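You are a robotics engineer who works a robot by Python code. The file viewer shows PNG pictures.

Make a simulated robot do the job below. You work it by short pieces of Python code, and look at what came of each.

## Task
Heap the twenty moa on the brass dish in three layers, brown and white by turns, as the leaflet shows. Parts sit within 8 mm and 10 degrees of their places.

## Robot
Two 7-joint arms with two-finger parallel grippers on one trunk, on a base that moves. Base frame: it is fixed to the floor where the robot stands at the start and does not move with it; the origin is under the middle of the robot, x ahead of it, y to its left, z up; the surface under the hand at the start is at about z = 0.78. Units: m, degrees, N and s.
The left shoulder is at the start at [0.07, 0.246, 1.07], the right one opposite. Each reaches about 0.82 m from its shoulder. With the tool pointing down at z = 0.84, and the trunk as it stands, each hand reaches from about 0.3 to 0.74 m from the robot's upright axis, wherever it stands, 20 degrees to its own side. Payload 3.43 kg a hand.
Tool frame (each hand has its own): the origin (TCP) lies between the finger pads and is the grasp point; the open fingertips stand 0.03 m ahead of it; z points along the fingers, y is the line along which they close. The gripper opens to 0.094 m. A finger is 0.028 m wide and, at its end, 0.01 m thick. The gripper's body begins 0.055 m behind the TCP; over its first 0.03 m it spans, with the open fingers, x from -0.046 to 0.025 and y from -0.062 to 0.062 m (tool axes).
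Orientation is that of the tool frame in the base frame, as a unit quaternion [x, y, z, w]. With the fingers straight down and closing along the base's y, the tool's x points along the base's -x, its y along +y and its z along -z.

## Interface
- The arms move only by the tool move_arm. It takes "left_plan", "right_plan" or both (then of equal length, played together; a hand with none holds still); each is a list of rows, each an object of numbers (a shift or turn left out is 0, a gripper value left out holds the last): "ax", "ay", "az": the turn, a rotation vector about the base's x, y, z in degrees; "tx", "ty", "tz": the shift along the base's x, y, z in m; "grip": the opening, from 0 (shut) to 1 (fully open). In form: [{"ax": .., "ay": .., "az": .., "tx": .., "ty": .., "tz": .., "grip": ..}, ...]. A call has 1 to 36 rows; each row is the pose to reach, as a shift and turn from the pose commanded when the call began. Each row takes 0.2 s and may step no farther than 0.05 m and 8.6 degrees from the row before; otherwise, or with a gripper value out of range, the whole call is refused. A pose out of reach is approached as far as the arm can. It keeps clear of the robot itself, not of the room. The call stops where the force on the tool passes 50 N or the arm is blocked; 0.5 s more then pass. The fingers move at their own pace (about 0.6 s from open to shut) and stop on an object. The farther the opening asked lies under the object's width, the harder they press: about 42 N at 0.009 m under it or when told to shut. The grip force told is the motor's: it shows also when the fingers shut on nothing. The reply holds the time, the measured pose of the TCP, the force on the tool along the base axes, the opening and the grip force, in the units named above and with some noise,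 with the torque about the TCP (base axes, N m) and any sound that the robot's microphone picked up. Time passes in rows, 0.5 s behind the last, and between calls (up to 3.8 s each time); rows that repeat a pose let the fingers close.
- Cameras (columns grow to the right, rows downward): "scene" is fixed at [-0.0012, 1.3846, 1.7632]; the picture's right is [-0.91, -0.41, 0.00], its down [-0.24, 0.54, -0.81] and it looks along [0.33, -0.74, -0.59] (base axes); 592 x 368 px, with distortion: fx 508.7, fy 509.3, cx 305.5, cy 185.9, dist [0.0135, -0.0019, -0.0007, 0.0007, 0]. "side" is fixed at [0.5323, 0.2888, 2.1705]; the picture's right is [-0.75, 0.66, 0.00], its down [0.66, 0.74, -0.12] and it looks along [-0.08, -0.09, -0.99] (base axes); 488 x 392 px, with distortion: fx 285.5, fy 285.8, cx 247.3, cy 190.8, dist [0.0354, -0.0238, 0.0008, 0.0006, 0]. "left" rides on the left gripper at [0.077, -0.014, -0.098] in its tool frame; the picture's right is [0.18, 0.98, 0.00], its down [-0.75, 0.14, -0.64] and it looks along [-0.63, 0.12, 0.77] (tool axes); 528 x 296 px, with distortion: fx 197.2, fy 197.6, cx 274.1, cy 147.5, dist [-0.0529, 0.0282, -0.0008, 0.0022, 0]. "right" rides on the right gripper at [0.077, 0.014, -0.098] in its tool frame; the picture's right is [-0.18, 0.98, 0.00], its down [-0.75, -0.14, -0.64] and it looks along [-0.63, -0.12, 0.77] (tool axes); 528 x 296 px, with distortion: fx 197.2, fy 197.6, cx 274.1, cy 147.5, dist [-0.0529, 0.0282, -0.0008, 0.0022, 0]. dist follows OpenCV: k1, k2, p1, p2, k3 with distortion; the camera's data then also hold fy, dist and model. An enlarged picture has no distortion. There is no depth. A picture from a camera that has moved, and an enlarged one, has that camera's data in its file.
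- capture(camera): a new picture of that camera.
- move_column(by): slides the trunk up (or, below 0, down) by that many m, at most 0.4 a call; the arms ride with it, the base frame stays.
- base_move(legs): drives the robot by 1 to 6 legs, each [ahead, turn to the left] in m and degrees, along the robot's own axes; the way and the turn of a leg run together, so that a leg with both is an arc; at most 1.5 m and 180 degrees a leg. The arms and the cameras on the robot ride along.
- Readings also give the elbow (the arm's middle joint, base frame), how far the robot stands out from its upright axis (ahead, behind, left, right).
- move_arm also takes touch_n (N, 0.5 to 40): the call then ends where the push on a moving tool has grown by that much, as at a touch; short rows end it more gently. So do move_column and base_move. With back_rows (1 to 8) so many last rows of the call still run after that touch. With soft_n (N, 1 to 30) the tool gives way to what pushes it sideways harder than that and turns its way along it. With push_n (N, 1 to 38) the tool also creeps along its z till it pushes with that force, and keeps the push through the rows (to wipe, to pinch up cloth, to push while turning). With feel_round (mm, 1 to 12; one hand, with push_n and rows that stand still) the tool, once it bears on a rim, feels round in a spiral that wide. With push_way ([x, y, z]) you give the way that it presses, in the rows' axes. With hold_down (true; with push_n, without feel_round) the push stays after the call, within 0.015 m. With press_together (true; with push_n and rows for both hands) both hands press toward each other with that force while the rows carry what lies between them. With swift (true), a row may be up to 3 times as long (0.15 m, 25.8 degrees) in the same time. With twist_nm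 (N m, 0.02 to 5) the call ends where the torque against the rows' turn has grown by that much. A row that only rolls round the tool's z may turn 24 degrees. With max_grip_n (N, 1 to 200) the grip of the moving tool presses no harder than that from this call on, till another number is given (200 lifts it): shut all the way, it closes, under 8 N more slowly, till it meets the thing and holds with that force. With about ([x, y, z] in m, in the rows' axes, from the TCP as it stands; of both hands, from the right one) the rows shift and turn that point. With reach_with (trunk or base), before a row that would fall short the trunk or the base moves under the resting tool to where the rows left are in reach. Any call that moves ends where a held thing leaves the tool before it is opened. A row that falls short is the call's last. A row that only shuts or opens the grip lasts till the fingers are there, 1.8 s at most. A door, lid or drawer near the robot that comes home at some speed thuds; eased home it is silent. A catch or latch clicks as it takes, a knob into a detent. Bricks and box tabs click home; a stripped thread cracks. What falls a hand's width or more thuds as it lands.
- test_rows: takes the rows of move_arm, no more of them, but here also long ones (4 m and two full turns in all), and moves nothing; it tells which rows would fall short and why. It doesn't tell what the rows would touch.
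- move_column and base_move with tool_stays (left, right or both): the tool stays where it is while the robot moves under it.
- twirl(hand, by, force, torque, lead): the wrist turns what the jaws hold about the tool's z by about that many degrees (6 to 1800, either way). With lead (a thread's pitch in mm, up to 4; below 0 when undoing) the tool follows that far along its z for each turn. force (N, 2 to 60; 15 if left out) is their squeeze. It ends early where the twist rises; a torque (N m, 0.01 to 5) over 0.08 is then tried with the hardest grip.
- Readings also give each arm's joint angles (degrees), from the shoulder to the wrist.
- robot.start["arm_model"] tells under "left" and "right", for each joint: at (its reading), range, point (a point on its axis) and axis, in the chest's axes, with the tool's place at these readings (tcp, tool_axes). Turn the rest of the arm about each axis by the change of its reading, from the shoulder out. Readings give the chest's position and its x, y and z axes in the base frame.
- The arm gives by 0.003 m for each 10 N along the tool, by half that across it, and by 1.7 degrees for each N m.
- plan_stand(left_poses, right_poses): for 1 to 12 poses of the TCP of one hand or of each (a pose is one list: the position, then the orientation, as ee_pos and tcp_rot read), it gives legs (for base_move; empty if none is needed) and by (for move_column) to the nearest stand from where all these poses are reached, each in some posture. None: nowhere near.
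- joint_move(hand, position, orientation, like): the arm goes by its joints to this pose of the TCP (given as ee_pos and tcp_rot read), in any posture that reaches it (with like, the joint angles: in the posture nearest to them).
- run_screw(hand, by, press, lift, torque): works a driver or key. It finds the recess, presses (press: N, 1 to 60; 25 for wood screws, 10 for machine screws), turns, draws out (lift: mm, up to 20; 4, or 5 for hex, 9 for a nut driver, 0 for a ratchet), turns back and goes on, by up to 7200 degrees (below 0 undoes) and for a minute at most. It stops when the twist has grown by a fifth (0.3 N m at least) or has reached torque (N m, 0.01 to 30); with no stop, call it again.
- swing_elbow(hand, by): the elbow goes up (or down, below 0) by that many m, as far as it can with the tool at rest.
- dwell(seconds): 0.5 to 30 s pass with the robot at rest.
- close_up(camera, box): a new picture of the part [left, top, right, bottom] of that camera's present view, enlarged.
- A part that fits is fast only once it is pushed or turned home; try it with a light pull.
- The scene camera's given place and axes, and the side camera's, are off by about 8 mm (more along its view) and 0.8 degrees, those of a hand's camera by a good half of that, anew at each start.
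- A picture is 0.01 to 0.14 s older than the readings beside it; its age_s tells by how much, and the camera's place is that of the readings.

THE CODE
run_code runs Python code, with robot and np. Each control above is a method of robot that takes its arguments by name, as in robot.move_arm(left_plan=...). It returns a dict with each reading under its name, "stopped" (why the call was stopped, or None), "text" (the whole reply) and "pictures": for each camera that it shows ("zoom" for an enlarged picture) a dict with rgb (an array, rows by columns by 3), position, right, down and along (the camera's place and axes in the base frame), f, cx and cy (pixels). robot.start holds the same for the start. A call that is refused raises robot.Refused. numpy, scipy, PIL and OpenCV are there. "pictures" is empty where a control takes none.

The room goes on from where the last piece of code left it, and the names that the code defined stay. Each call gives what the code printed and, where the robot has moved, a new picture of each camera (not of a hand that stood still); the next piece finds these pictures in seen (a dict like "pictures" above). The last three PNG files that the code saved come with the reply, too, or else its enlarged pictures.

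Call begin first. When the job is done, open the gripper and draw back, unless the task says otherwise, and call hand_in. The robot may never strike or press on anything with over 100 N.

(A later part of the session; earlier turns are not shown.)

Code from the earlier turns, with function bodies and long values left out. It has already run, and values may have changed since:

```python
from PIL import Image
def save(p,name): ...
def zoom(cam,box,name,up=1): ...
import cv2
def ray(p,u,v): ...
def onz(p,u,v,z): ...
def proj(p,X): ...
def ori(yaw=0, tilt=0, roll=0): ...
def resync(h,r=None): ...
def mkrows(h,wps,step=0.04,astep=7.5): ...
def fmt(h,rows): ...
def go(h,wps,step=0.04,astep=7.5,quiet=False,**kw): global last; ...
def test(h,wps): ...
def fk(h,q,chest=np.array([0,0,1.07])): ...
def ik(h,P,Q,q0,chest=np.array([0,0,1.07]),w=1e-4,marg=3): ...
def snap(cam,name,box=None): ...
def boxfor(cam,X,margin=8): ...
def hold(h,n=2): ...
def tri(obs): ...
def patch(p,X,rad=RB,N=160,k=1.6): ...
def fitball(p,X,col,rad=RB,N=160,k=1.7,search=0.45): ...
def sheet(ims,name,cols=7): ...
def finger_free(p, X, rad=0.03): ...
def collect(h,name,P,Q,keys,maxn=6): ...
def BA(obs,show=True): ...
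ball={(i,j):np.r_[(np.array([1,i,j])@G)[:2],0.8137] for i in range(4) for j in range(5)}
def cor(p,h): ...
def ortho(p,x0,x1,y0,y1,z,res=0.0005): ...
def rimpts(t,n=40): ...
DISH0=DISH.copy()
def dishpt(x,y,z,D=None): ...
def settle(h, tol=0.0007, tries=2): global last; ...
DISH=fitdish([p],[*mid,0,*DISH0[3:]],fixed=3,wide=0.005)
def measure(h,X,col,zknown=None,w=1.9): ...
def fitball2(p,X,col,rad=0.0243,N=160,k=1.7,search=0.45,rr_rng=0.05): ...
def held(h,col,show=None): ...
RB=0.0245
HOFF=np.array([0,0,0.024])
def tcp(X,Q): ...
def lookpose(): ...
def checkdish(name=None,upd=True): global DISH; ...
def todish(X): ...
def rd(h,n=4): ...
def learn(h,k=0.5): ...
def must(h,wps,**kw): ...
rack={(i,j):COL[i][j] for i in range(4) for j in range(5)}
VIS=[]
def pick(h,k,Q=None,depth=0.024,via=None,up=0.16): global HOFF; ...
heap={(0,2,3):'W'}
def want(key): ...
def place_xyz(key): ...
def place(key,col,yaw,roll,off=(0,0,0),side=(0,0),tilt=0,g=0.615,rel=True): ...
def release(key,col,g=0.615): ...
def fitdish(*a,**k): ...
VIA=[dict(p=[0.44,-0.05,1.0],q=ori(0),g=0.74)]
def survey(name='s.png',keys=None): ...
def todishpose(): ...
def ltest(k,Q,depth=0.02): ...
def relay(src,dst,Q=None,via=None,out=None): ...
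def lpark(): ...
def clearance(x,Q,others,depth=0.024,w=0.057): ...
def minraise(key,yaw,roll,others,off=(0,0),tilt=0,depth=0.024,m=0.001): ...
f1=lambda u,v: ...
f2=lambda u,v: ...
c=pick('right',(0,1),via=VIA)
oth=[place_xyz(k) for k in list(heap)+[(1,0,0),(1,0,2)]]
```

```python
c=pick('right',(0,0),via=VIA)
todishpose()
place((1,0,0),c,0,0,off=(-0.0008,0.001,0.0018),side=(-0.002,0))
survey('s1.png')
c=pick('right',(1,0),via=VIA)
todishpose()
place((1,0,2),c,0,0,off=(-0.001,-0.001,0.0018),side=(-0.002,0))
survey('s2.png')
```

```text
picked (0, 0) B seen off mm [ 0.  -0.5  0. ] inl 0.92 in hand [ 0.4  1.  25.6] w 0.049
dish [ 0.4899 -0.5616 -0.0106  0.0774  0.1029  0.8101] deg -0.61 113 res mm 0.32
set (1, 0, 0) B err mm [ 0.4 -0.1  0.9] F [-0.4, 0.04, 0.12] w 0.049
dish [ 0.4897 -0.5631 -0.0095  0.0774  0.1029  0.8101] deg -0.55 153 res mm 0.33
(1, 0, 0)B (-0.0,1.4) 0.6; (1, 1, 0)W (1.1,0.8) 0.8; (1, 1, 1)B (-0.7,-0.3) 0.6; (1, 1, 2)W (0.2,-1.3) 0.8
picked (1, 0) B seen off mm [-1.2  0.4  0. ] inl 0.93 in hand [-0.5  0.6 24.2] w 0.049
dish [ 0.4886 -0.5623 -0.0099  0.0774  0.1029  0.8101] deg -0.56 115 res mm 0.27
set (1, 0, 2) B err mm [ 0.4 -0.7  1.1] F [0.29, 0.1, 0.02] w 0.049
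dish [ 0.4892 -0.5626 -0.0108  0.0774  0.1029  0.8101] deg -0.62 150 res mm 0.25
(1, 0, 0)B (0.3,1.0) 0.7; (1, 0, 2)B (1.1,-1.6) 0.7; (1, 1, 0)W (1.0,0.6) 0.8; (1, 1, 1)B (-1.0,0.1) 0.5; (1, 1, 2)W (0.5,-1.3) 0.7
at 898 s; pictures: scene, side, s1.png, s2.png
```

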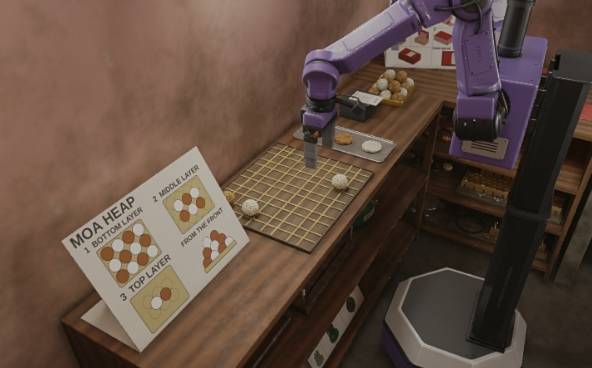

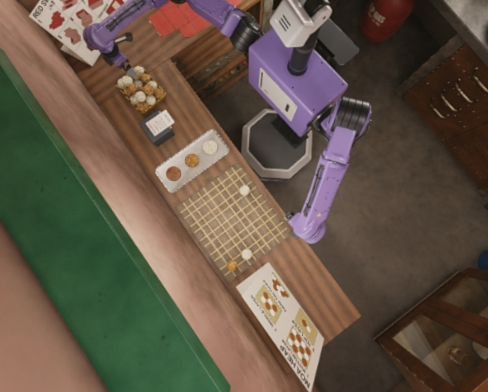

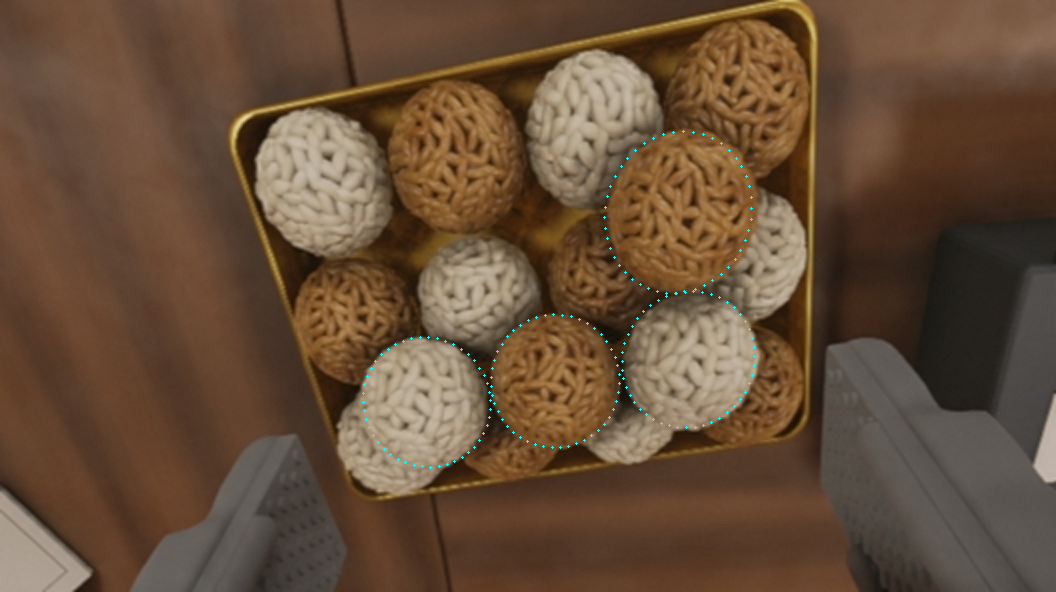

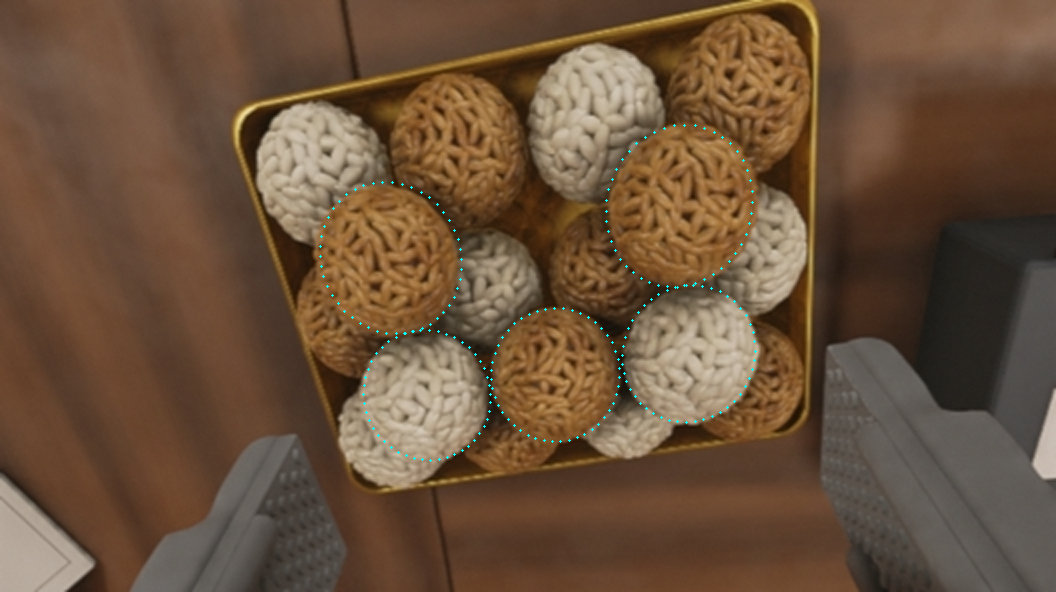

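```python
c=pick('right',(0,1),via=VIA,depth=0.025)
todishpose()
dz=minraise((1,0,1),90,-25,[place_xyz(k) for k in heap],(-0.005,0),depth=HOFF[2])/1e3; print(dz)
place((1,0,1),c,90,-25,off=(-0.005,-0.0003,dz),side=(-0.001,0),g=0.605)
survey('s1.png')
```

```text
picked (0, 1) W seen off mm [-0.6  0.8  0. ] inl 0.91 in hand [ 0.6 -0.1 26. ] w 0.0493
dish [ 0.4896 -0.5624 -0.0076  0.0774  0.1029  0.8101] deg -0.44 108 res mm 0.26
0.0055
set (1, 0, 1) W err mm [-0.   1.6  1. ] F [-0.36, -0.13, -0.3] w 0.0493
dish [ 0.4882 -0.5614 -0.0119  0.0774  0.1029  0.8101] deg -0.68 149 res mm 0.21
(1, 0, 0)B (0.1,1.2) 0.7; (1, 0, 1)W (0.8,0.4) 1.0; (1, 0, 2)B (0.8,-1.0) 0.7; (1, 1, 0)W (0.9,0.7) 0.9; (1, 1, 1)B (-0.2,0.4) 0.6; (1, 1, 2)W (0.6,-1.3) 0.7
at 931 s; pictures: scene, side, s1.png
```

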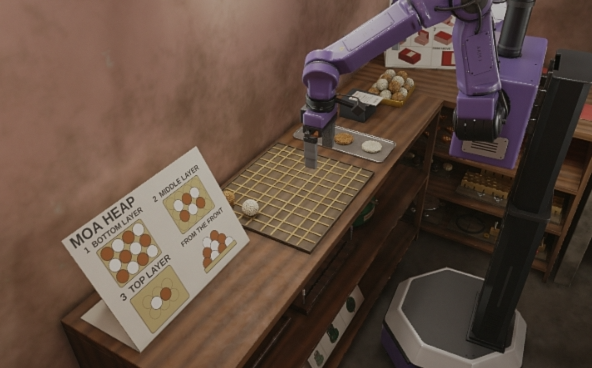

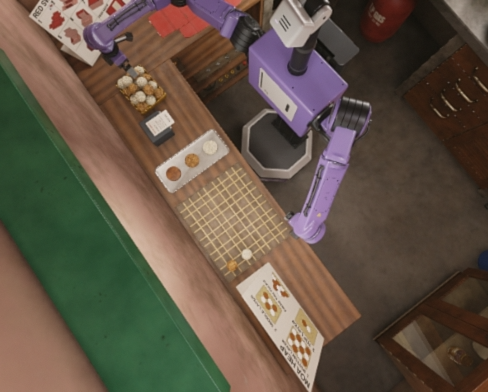

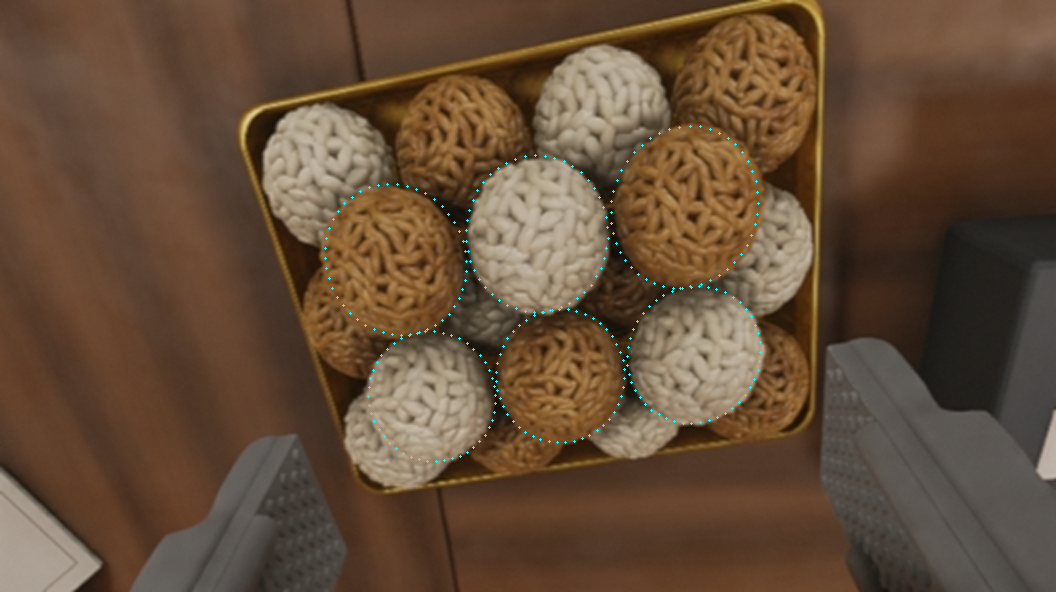

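```python
def relay(src,dst,Q=None,via=None,out=None,depth=0.02):
    assert rack[dst] is None
    c=pick('left',src,Q=Q,depth=depth,via=via,up=0.10)
    Qd=ori(0); X=ball[dst]
    must('left',(out or [])+[dict(p=X+[0,0,0.12],q=Qd,step=0.03),dict(p=tcp(X+[0,0,0.025],Qd),step=0.02),dict(n=3)]); learn('left',0.6)
    r=go('left',[dict(p=tcp(X+[0,0,0.006],Qd),step=0.005),dict(p=tcp(X+[0,0,0.001],Qd),step=0.002),dict(n=2)],touch_n=2.5,quiet=True)
    e=np.array(r['left_ee_pos'])-tcp(X,Qd); print('  put in',dst,np.round(e*1e3,1),r['left_grip_width'])
    if e[2]>0.006: raise RuntimeError('stopped high')
    must('left',dict(g=0.66,n=3)); rack[dst]=c
    must('left',[dict(p=X+[0,0,0.05],step=0.008),dict(p=X+[0,0,0.12],step=0.03)])
Qa=ori(0,12,7); Qb=ori(0,27,7)
for k,Q in(((2,4),Qa),((3,4),Qb)):
    X=ball[k]; ax=Q.apply([0,0,1.])
    print(test('left',[dict(p=[0.50,0.32,0.98],q=Q),dict(p=X+[0,0,0.10]),dict(p=X-ax*0.075),dict(p=X-ax*0.023)]))
relay((2,4),(0,0),Q=Qa,depth=0.023,via=[dict(p=[0.46,0.32,1.02],q=ori(0),g=0.74),dict(p=[0.58,0.33,0.94],q=Qa,step=0.03)],out=[dict(p=[0.57,0.30,0.93],step=0.03)])
relay((3,4),(1,0),Q=Qb,depth=0.023,via=[dict(p=[0.64,0.30,0.93],q=Qb,g=0.74,step=0.03),dict(n=2)],out=[dict(p=[0.64,0.30,0.93],step=0.03)])
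lpark(); sheet(VIS[-2:],'b.png',2)
```

```text
every row is in reach
every row is in reach
picked (2, 4) W seen off mm [-0.6  0.2  0. ] inl 0.91 in hand [ 0.2 -0.6 23.5] w 0.0491
  put in (0, 0) [1.  0.8 2. ] 0.0491
picked (3, 4) B seen off mm [-1.2  0.8  0. ] inl 0.93 in hand [ 1.2 -0.9 24.1] w 0.0491
  put in (1, 0) [-0.2 -0.8  0.6] 0.0491
left t 970.5 pos [0.3976, 0.4181, 1.0992] err mm [-2.4 -1.9 -0.8] deg 0.2 F [0.0, 0.3, 0.6] w 0.0941 gf 0.1
at 971 s; pictures: scene, side, b.png
```

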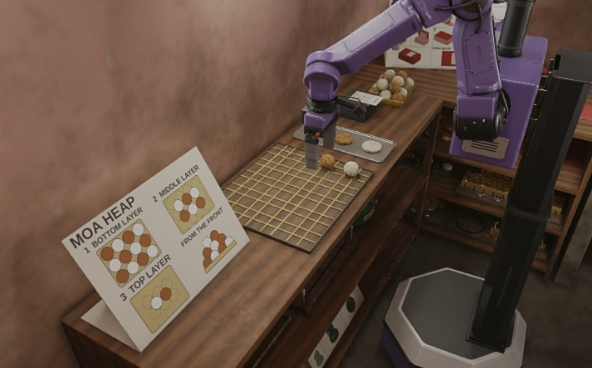

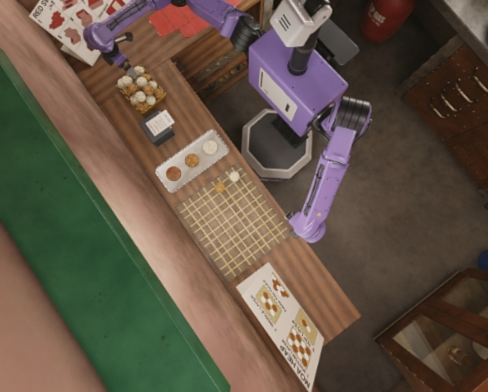

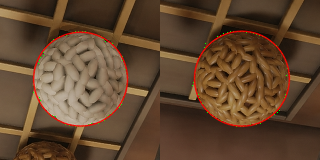

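```python
print(place_xyz((2,0,0)),place_xyz((2,0,1)))
c=pick('right',(0,0),via=VIA)
todishpose()
place((2,0,0),c,90,0,off=(0.0,0.0,0.001))
survey('s1.png',keys=[k for k in heap if k[0]>0])
```

```text
[0.         0.02515    0.87670786] [ 0.         -0.02515     0.87670786]
picked (0, 0) W seen off mm [-0.9 -1.   0. ] inl 0.89 in hand [ 0.6 -0.9 24.9] w 0.049
dish [ 0.4895 -0.5612 -0.0069  0.0774  0.1029  0.8101] deg -0.40 118 res mm 0.30
set (2, 0, 0) W err mm [-0.4 -0.5  0.7] F [0.36, 0.45, -0.14] w 0.049
dish [ 0.4902 -0.5625 -0.0104  0.0774  0.1029  0.8101] deg -0.60 149 res mm 0.33
(1, 0, 0)B (0.0,1.3) 0.5; (1, 0, 1)W (0.5,0.1) 0.9; (1, 0, 2)B (0.9,-1.2) 0.6; (1, 1, 0)W (0.7,0.1) 0.6; (1, 1, 1)B (0.8,-1.3) 0.4; (1, 1, 2)W (0.7,-1.6) 0.7; (2, 0, 0)W (1.6,0.3) 1.0
at 1002 s; pictures: scene, side, s1.png
```

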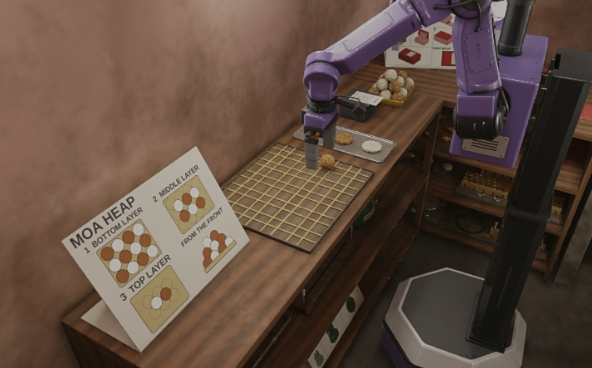

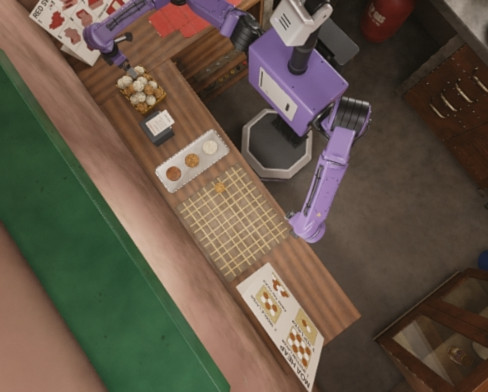

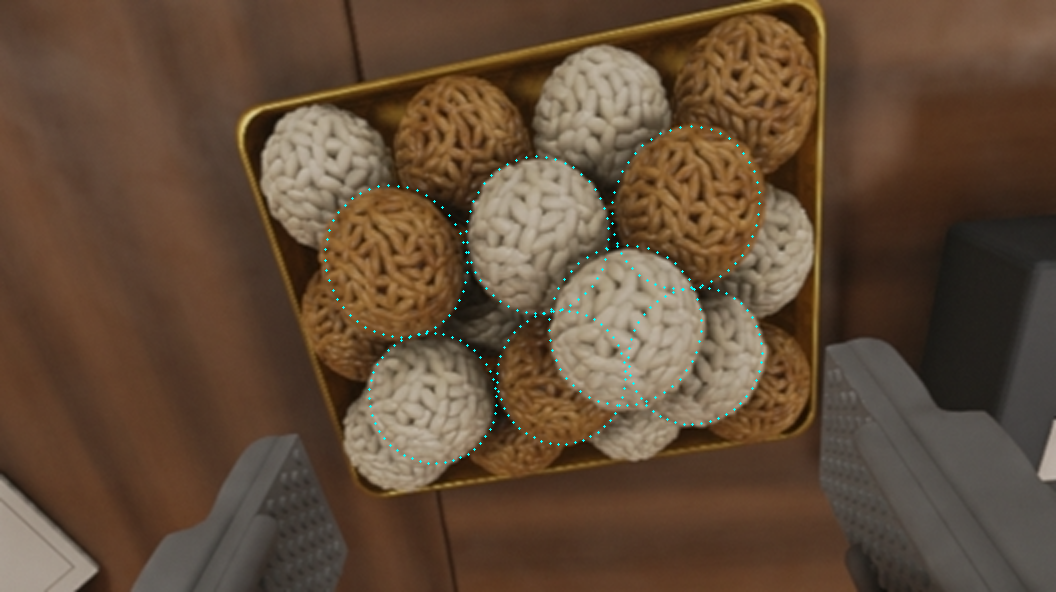

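```python
c=pick('right',(1,0),via=VIA)
todishpose()
place((2,0,1),c,90,0,off=(0.0003,-0.0012,0.001),side=(0,-0.002))
survey('s1.png',keys=[k for k in heap if k[0]>0])
```

```text
right t 1011.8 pos [0.5156, 0.0752, 0.9759] err mm [-0.5  2.7  2.2] deg 0.4 F [-0.1, -0.1, -0.1] w 0.0486 gf 5.2
picked (1, 0) B seen off mm [1.6 1.1 0. ] inl 0.87 in hand [-0.1 -0.4 25.3] w 0.0486
dish [ 0.4885 -0.5614 -0.0086  0.0774  0.1029  0.8101] deg -0.50 113 res mm 0.33
set (2, 0, 1) B err mm [1.4 0.3 0.7] F [0.61, -0.48, 1.02] w 0.0486
dish [ 0.4889 -0.5623 -0.0113  0.0774  0.1029  0.8101] deg -0.65 148 res mm 0.23
(1, 0, 0)B (-0.4,1.3) 0.6; (1, 0, 1)W (0.2,0.3) 0.7; (1, 0, 2)B (0.2,-1.4) 0.5; (1, 1, 0)W (1.4,1.4) 0.5; (1, 1, 1)B (8.7,-6.7) 0.2; (1, 1, 2)W (1.4,-2.6) 0.5; (2, 0, 0)W (1.9,0.1) 1.0; (2, 0, 1)B (0.8,0.0) 0.8
at 1033 s; pictures: scene, side, s1.png
```

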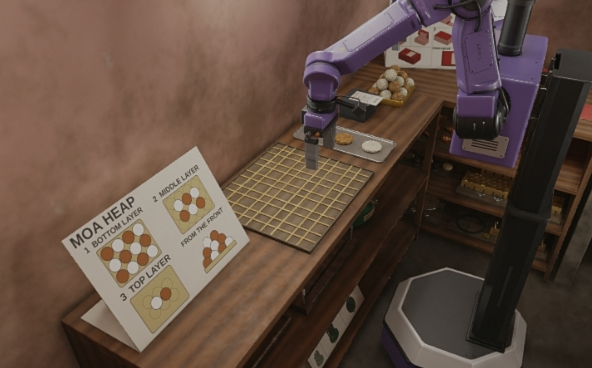

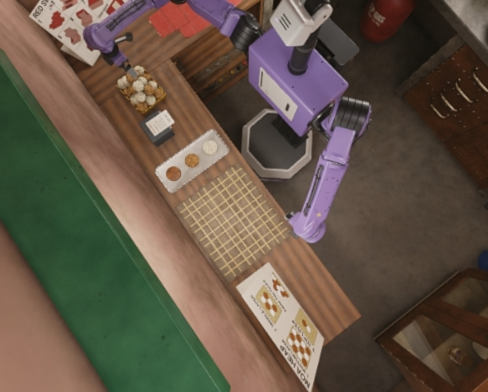

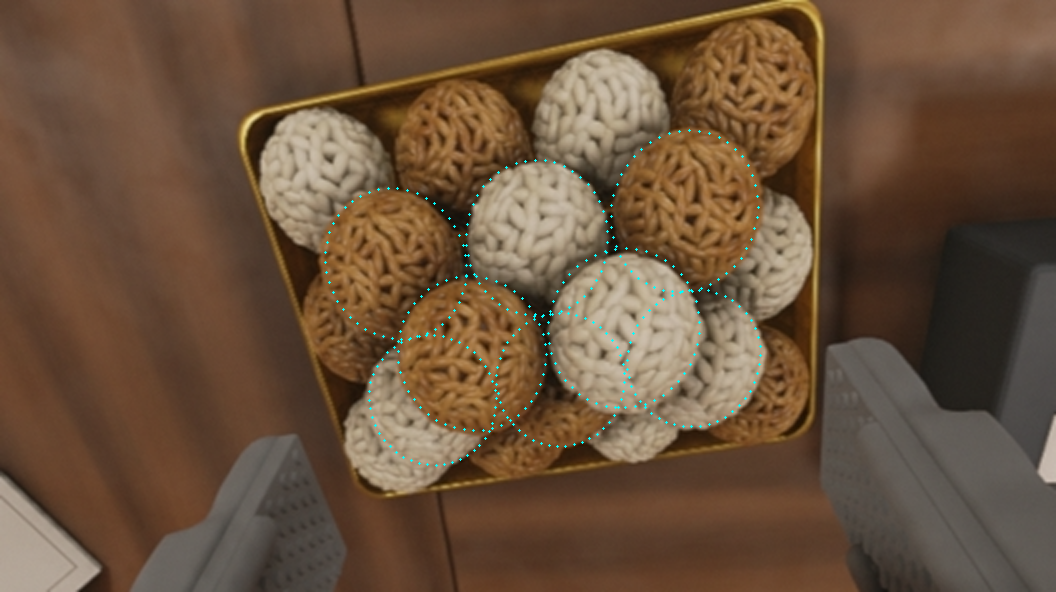

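```python
robot.dwell(seconds=20)
def overlay(name,layers,box=None):
    full=cor(robot.capture(camera='right')['pictures']['right'],'right')
    pts=np.array([dishpt(a*0.085,b*0.11,z) for a in(-1,1) for b in(-1,1) for z in(0.79,0.82)]+[dishpt(0,0,0.91)])
    uv=proj(full,pts); l,t=np.maximum(uv.min(0)-4,0); r_,b=np.minimum(uv.max(0)+4,[528,296])
    p=cor(robot.close_up(camera='right',box=[int(l),int(t),int(r_),int(b)])['pictures']['zoom'],'right')
    im=cv2.resize(p['rgb'],None,fx=2,fy=2,interpolation=cv2.INTER_CUBIC)
    C={k:dishpt(*place_xyz(k)) for k in heap}; o=p['position']; out=[]
    for k,X in C.items():
        th=np.linspace(0,2*np.pi,56); d=X-o; d/=np.linalg.norm(d); e1=np.cross(d,[0,1,0]); e1/=np.linalg.norm(e1); e2=np.cross(d,e1)
        P=X+RB*(np.cos(th)[:,None]*e1+np.sin(th)[:,None]*e2); vis=np.ones(len(P),bool)
        for k2,Y in C.items():
            if k2==k: continue
            dd=P-o; L=np.linalg.norm(dd,axis=1); dd/=L[:,None]; s=dd@(Y-o)
            vis&=~((np.linalg.norm(o+dd*s[:,None]-Y,axis=1)<RB)&(s<L))
        for u,v in proj(p,P)[vis]: cv2.circle(im,(int(2*u+1),int(2*v+1)),1,(0,255,255),-1)
        if vis.mean()>0.6:
            f=fitball2(p,X,'W' if heap[k]=='W' else 'D',search=0.35,rr_rng=0.02)
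            if f: out.append('%s%s %.1f (%.1f)'%(k,heap[k],1e3*np.linalg.norm(np.cross(X-o,f['d'])),f['inl']))
    print('; '.join(out)); Image.fromarray(im).save(name)
must('right',[dict(p=dishpt(0.06,-0.01,1.05),q=ori(0,-28),step=0.03),dict(n=4)]); overlay('a.png',None)
must('right',[dict(p=dishpt(-0.05,0.0,1.03),q=ori(0,0),step=0.03),dict(p=dishpt(-0.13,0.0,0.99),q=ori(0,20),step=0.03),dict(n=4)]); overlay('b.png',None)
print(len(heap),all(want(k)==c for k,c in heap.items()),np.linalg.norm(DISH[:2]-DISH0[:2]))
```

```text
right t 1054.0 pos [0.5312, -0.5669, 1.0469] err mm [-17.8   5.3  -3.1] deg 5.5 F [-1.0, -0.3, -1.2] w 0.0941 gf 0.1
   >> right hand out of reach, approached as far as the arm can: row 4 (row 4: the arm is stretched; short by 0.018 m and 5.0 degrees)
Traceback (most recent call last):
  File "code53", line 22, in <module>
    must('right',[dict(p=dishpt(0.06,-0.01,1.05),q=ori(0,-28),step=0.03),dict(n=4)]); overlay('a.png',None)
    ~~~~^^^^^^^^^^^^^^^^^^^^^^^^^^^^^^^^^^^^^^^^^^^^^^^^^^^^^^^^^^^^^^^^^^^^^^^^^^^^
  File "code28", line 10, in must
    if r['stopped'] or 'out of reach' in r['text']: raise RuntimeError(r['text'])
                                                    ^^^^^^^^^^^^^^^^^^^^^^^^^^^^^
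RuntimeError: time_s: 1054.0
left_ee_pos: [0.3978, 0.4194, 1.0991]
left_tcp_rot: [-0.002, 1.0, 0.0, 0.0]
left_ft_force: [-0.1, -0.3, -0.5]
left_moment: [-0.04, -0.04, -0.01]
left_grip_width: 0.0941
left_gripper_force: 0.1
left_joint angles: [169.3, -1.2, -30.8, 113.7, 26.4, -68.1, -15.5]
left_elbow: [0.1487, 0.2536, 1.4413]
right_ee_pos: [0.5312, -0.5669, 1.0469]
right_tcp_rot: [-0.004, 0.981, 0.001, -0.195]
right_ft_force: [-1.0, -0.3, -1.2]
right_moment: [0.0, -0.01, 0.0]
right_grip_width: 0.0941
right_gripper_force: 0.1
right_joint angles: [104.3, 37.0, 42.1, 16.9, -2.5, -143.8, 29.7]
right_elbow: [0.3096, -0.4082, 1.1989]
right hand out of reach, approached as far as the arm can: row 4 (row 4: the arm is stretched; short by 0.018 m and 5.0 degrees)
right joints allow a turn about the tool's z of: [150.0, -210.0]
trunk travel left (down, up): [-0.742, 0.098]
robot x, y, heading: [-0.0029, 0.001, 0.1]
stands out: [0.664, 0.272, 0.482, 0.628]
chest position: [0.0001, -0.0004, 1.1608]
chest axes: [[1.0, 0.0, 0.0004], [0.0, 1.0, 0.0003], [-0.0004, -0.0003, 1.0]]
at 1054 s; pictures: scene, right, side
```

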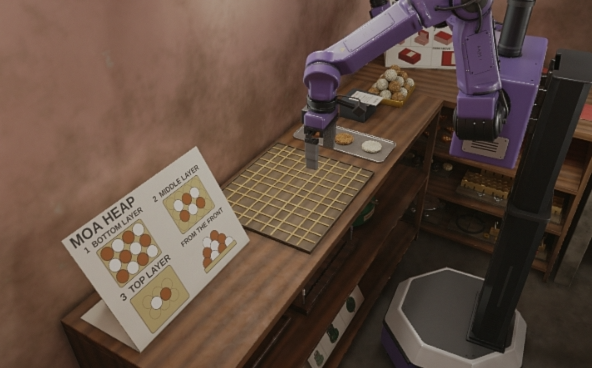

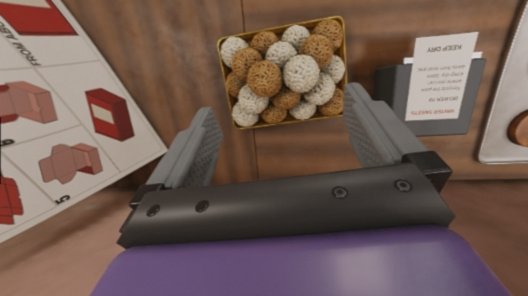

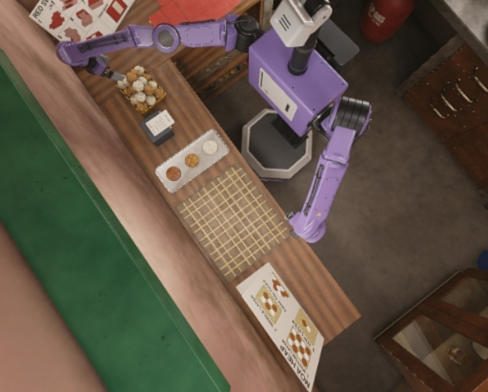

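```python
overlay('a.png',None)
resync('right')
go('right',[dict(p=dishpt(-0.05,0.0,1.05),q=ori(0,0),step=0.03),dict(n=4)])
resync('right')
go('right',[dict(p=dishpt(-0.13,0.0,1.0),q=ori(0,20),step=0.03),dict(n=4)]); overlay('b.png',None)
print(len(heap),all(want(k)==c for k,c in heap.items()),np.linalg.norm(DISH[:2]-DISH0[:2]))
resync('right')
go('right',[dict(p=[0.38,-0.33,1.07],q=ori(0,0),step=0.03,g=1.0),dict(n=4)])
robot.dwell(seconds=10)
zoom('scene',[355,52,435,114],'c.png',2)
```

```text
(0, 2, 3)W 3.4 (0.8); (0, 2, 0)B 5.0 (0.4); (0, 0, 3)W 1.3 (0.7); (0, 0, 0)B 6.5 (0.3); (1, 1, 0)W 1.9 (0.6); (1, 1, 2)W 2.0 (0.5); (1, 0, 0)B 1.7 (0.5); (1, 0, 2)B 2.4 (0.5); (2, 0, 0)W 2.7 (0.9); (2, 0, 1)B 2.1 (0.6)
right t 1055.8 pos [0.4408, -0.5601, 1.0505] err mm [1.7 1.1 0.5] deg 0.5 F [0.1, 0.0, -0.1] w 0.0941 gf 0.0
right t 1057.7 pos [0.3593, -0.5626, 0.9979] err mm [ 0.2 -2.  -2.1] deg 0.1 F [-0.4, -0.3, 0.9] w 0.0941 gf 0.0
(0, 0, 3)W 2.0 (0.7); (0, 0, 0)B 4.5 (0.4); (0, 0, 1)W 0.6 (0.7); (0, 0, 2)B 3.3 (0.4); (1, 0, 0)B 0.7 (0.7); (1, 0, 2)B 3.1 (0.7); (1, 0, 1)W 1.2 (0.9); (2, 0, 0)W 2.8 (0.9); (2, 0, 1)B 2.0 (0.5)
20 True 0.0411902468460655
right t 1060.5 pos [0.3807, -0.328, 1.0711] err mm [0.7 2.  1.1] deg 0.2 F [0.5, 0.3, 0.1] w 0.0941 gf 0.1
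at 1071 s; pictures: scene, right, side, a.png, b.png, c.png
```

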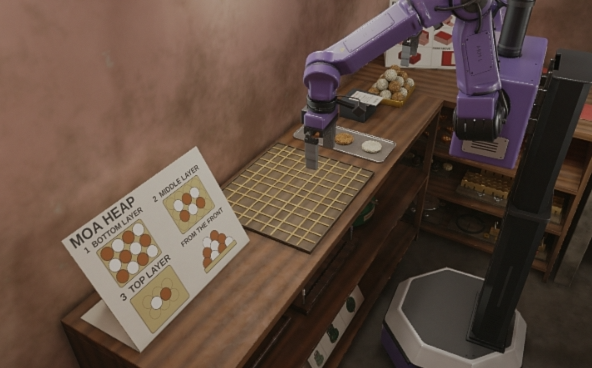

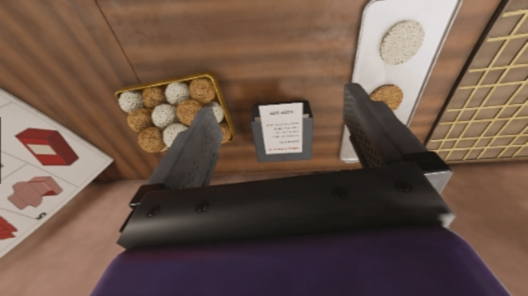

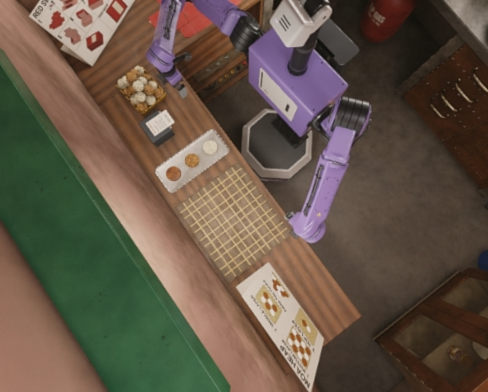

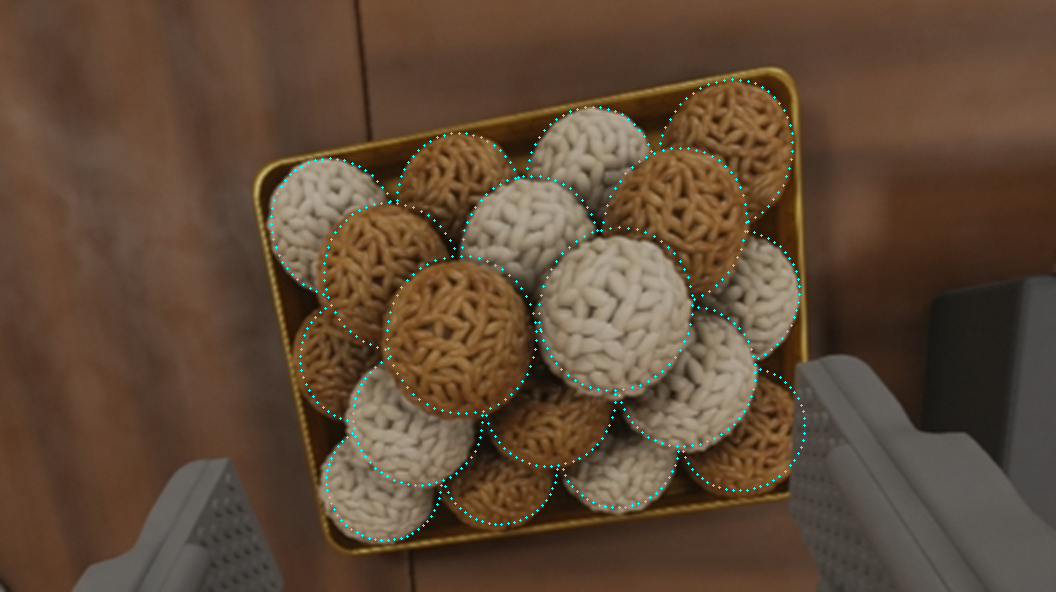

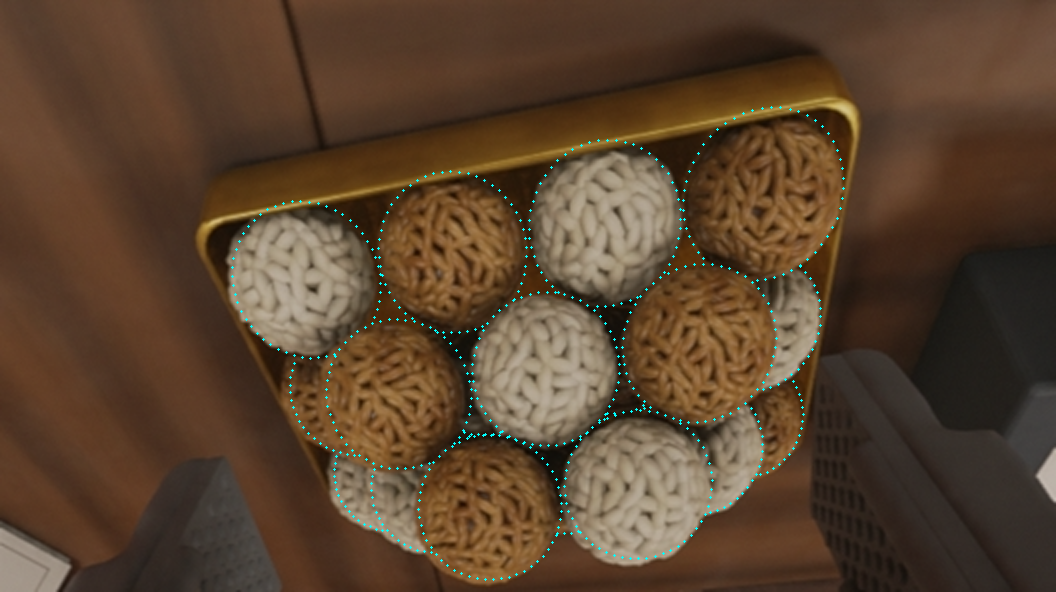

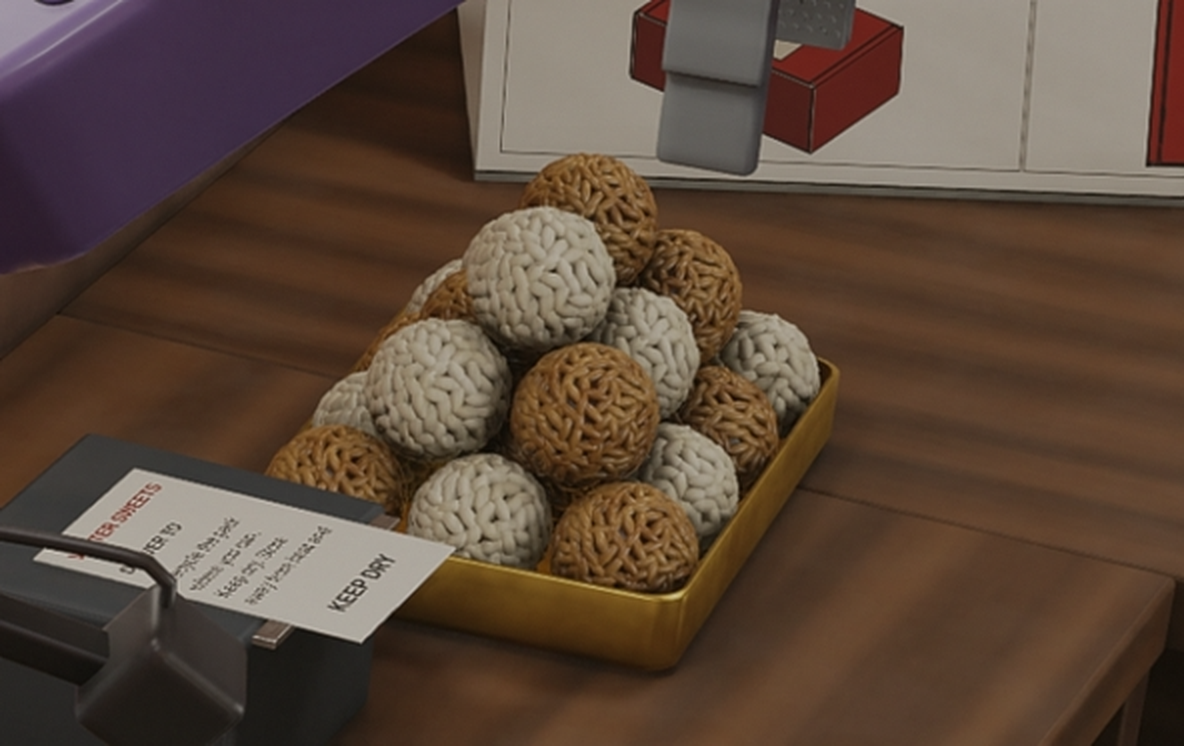

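Request:
hand_in()

```text
Handed in.
```

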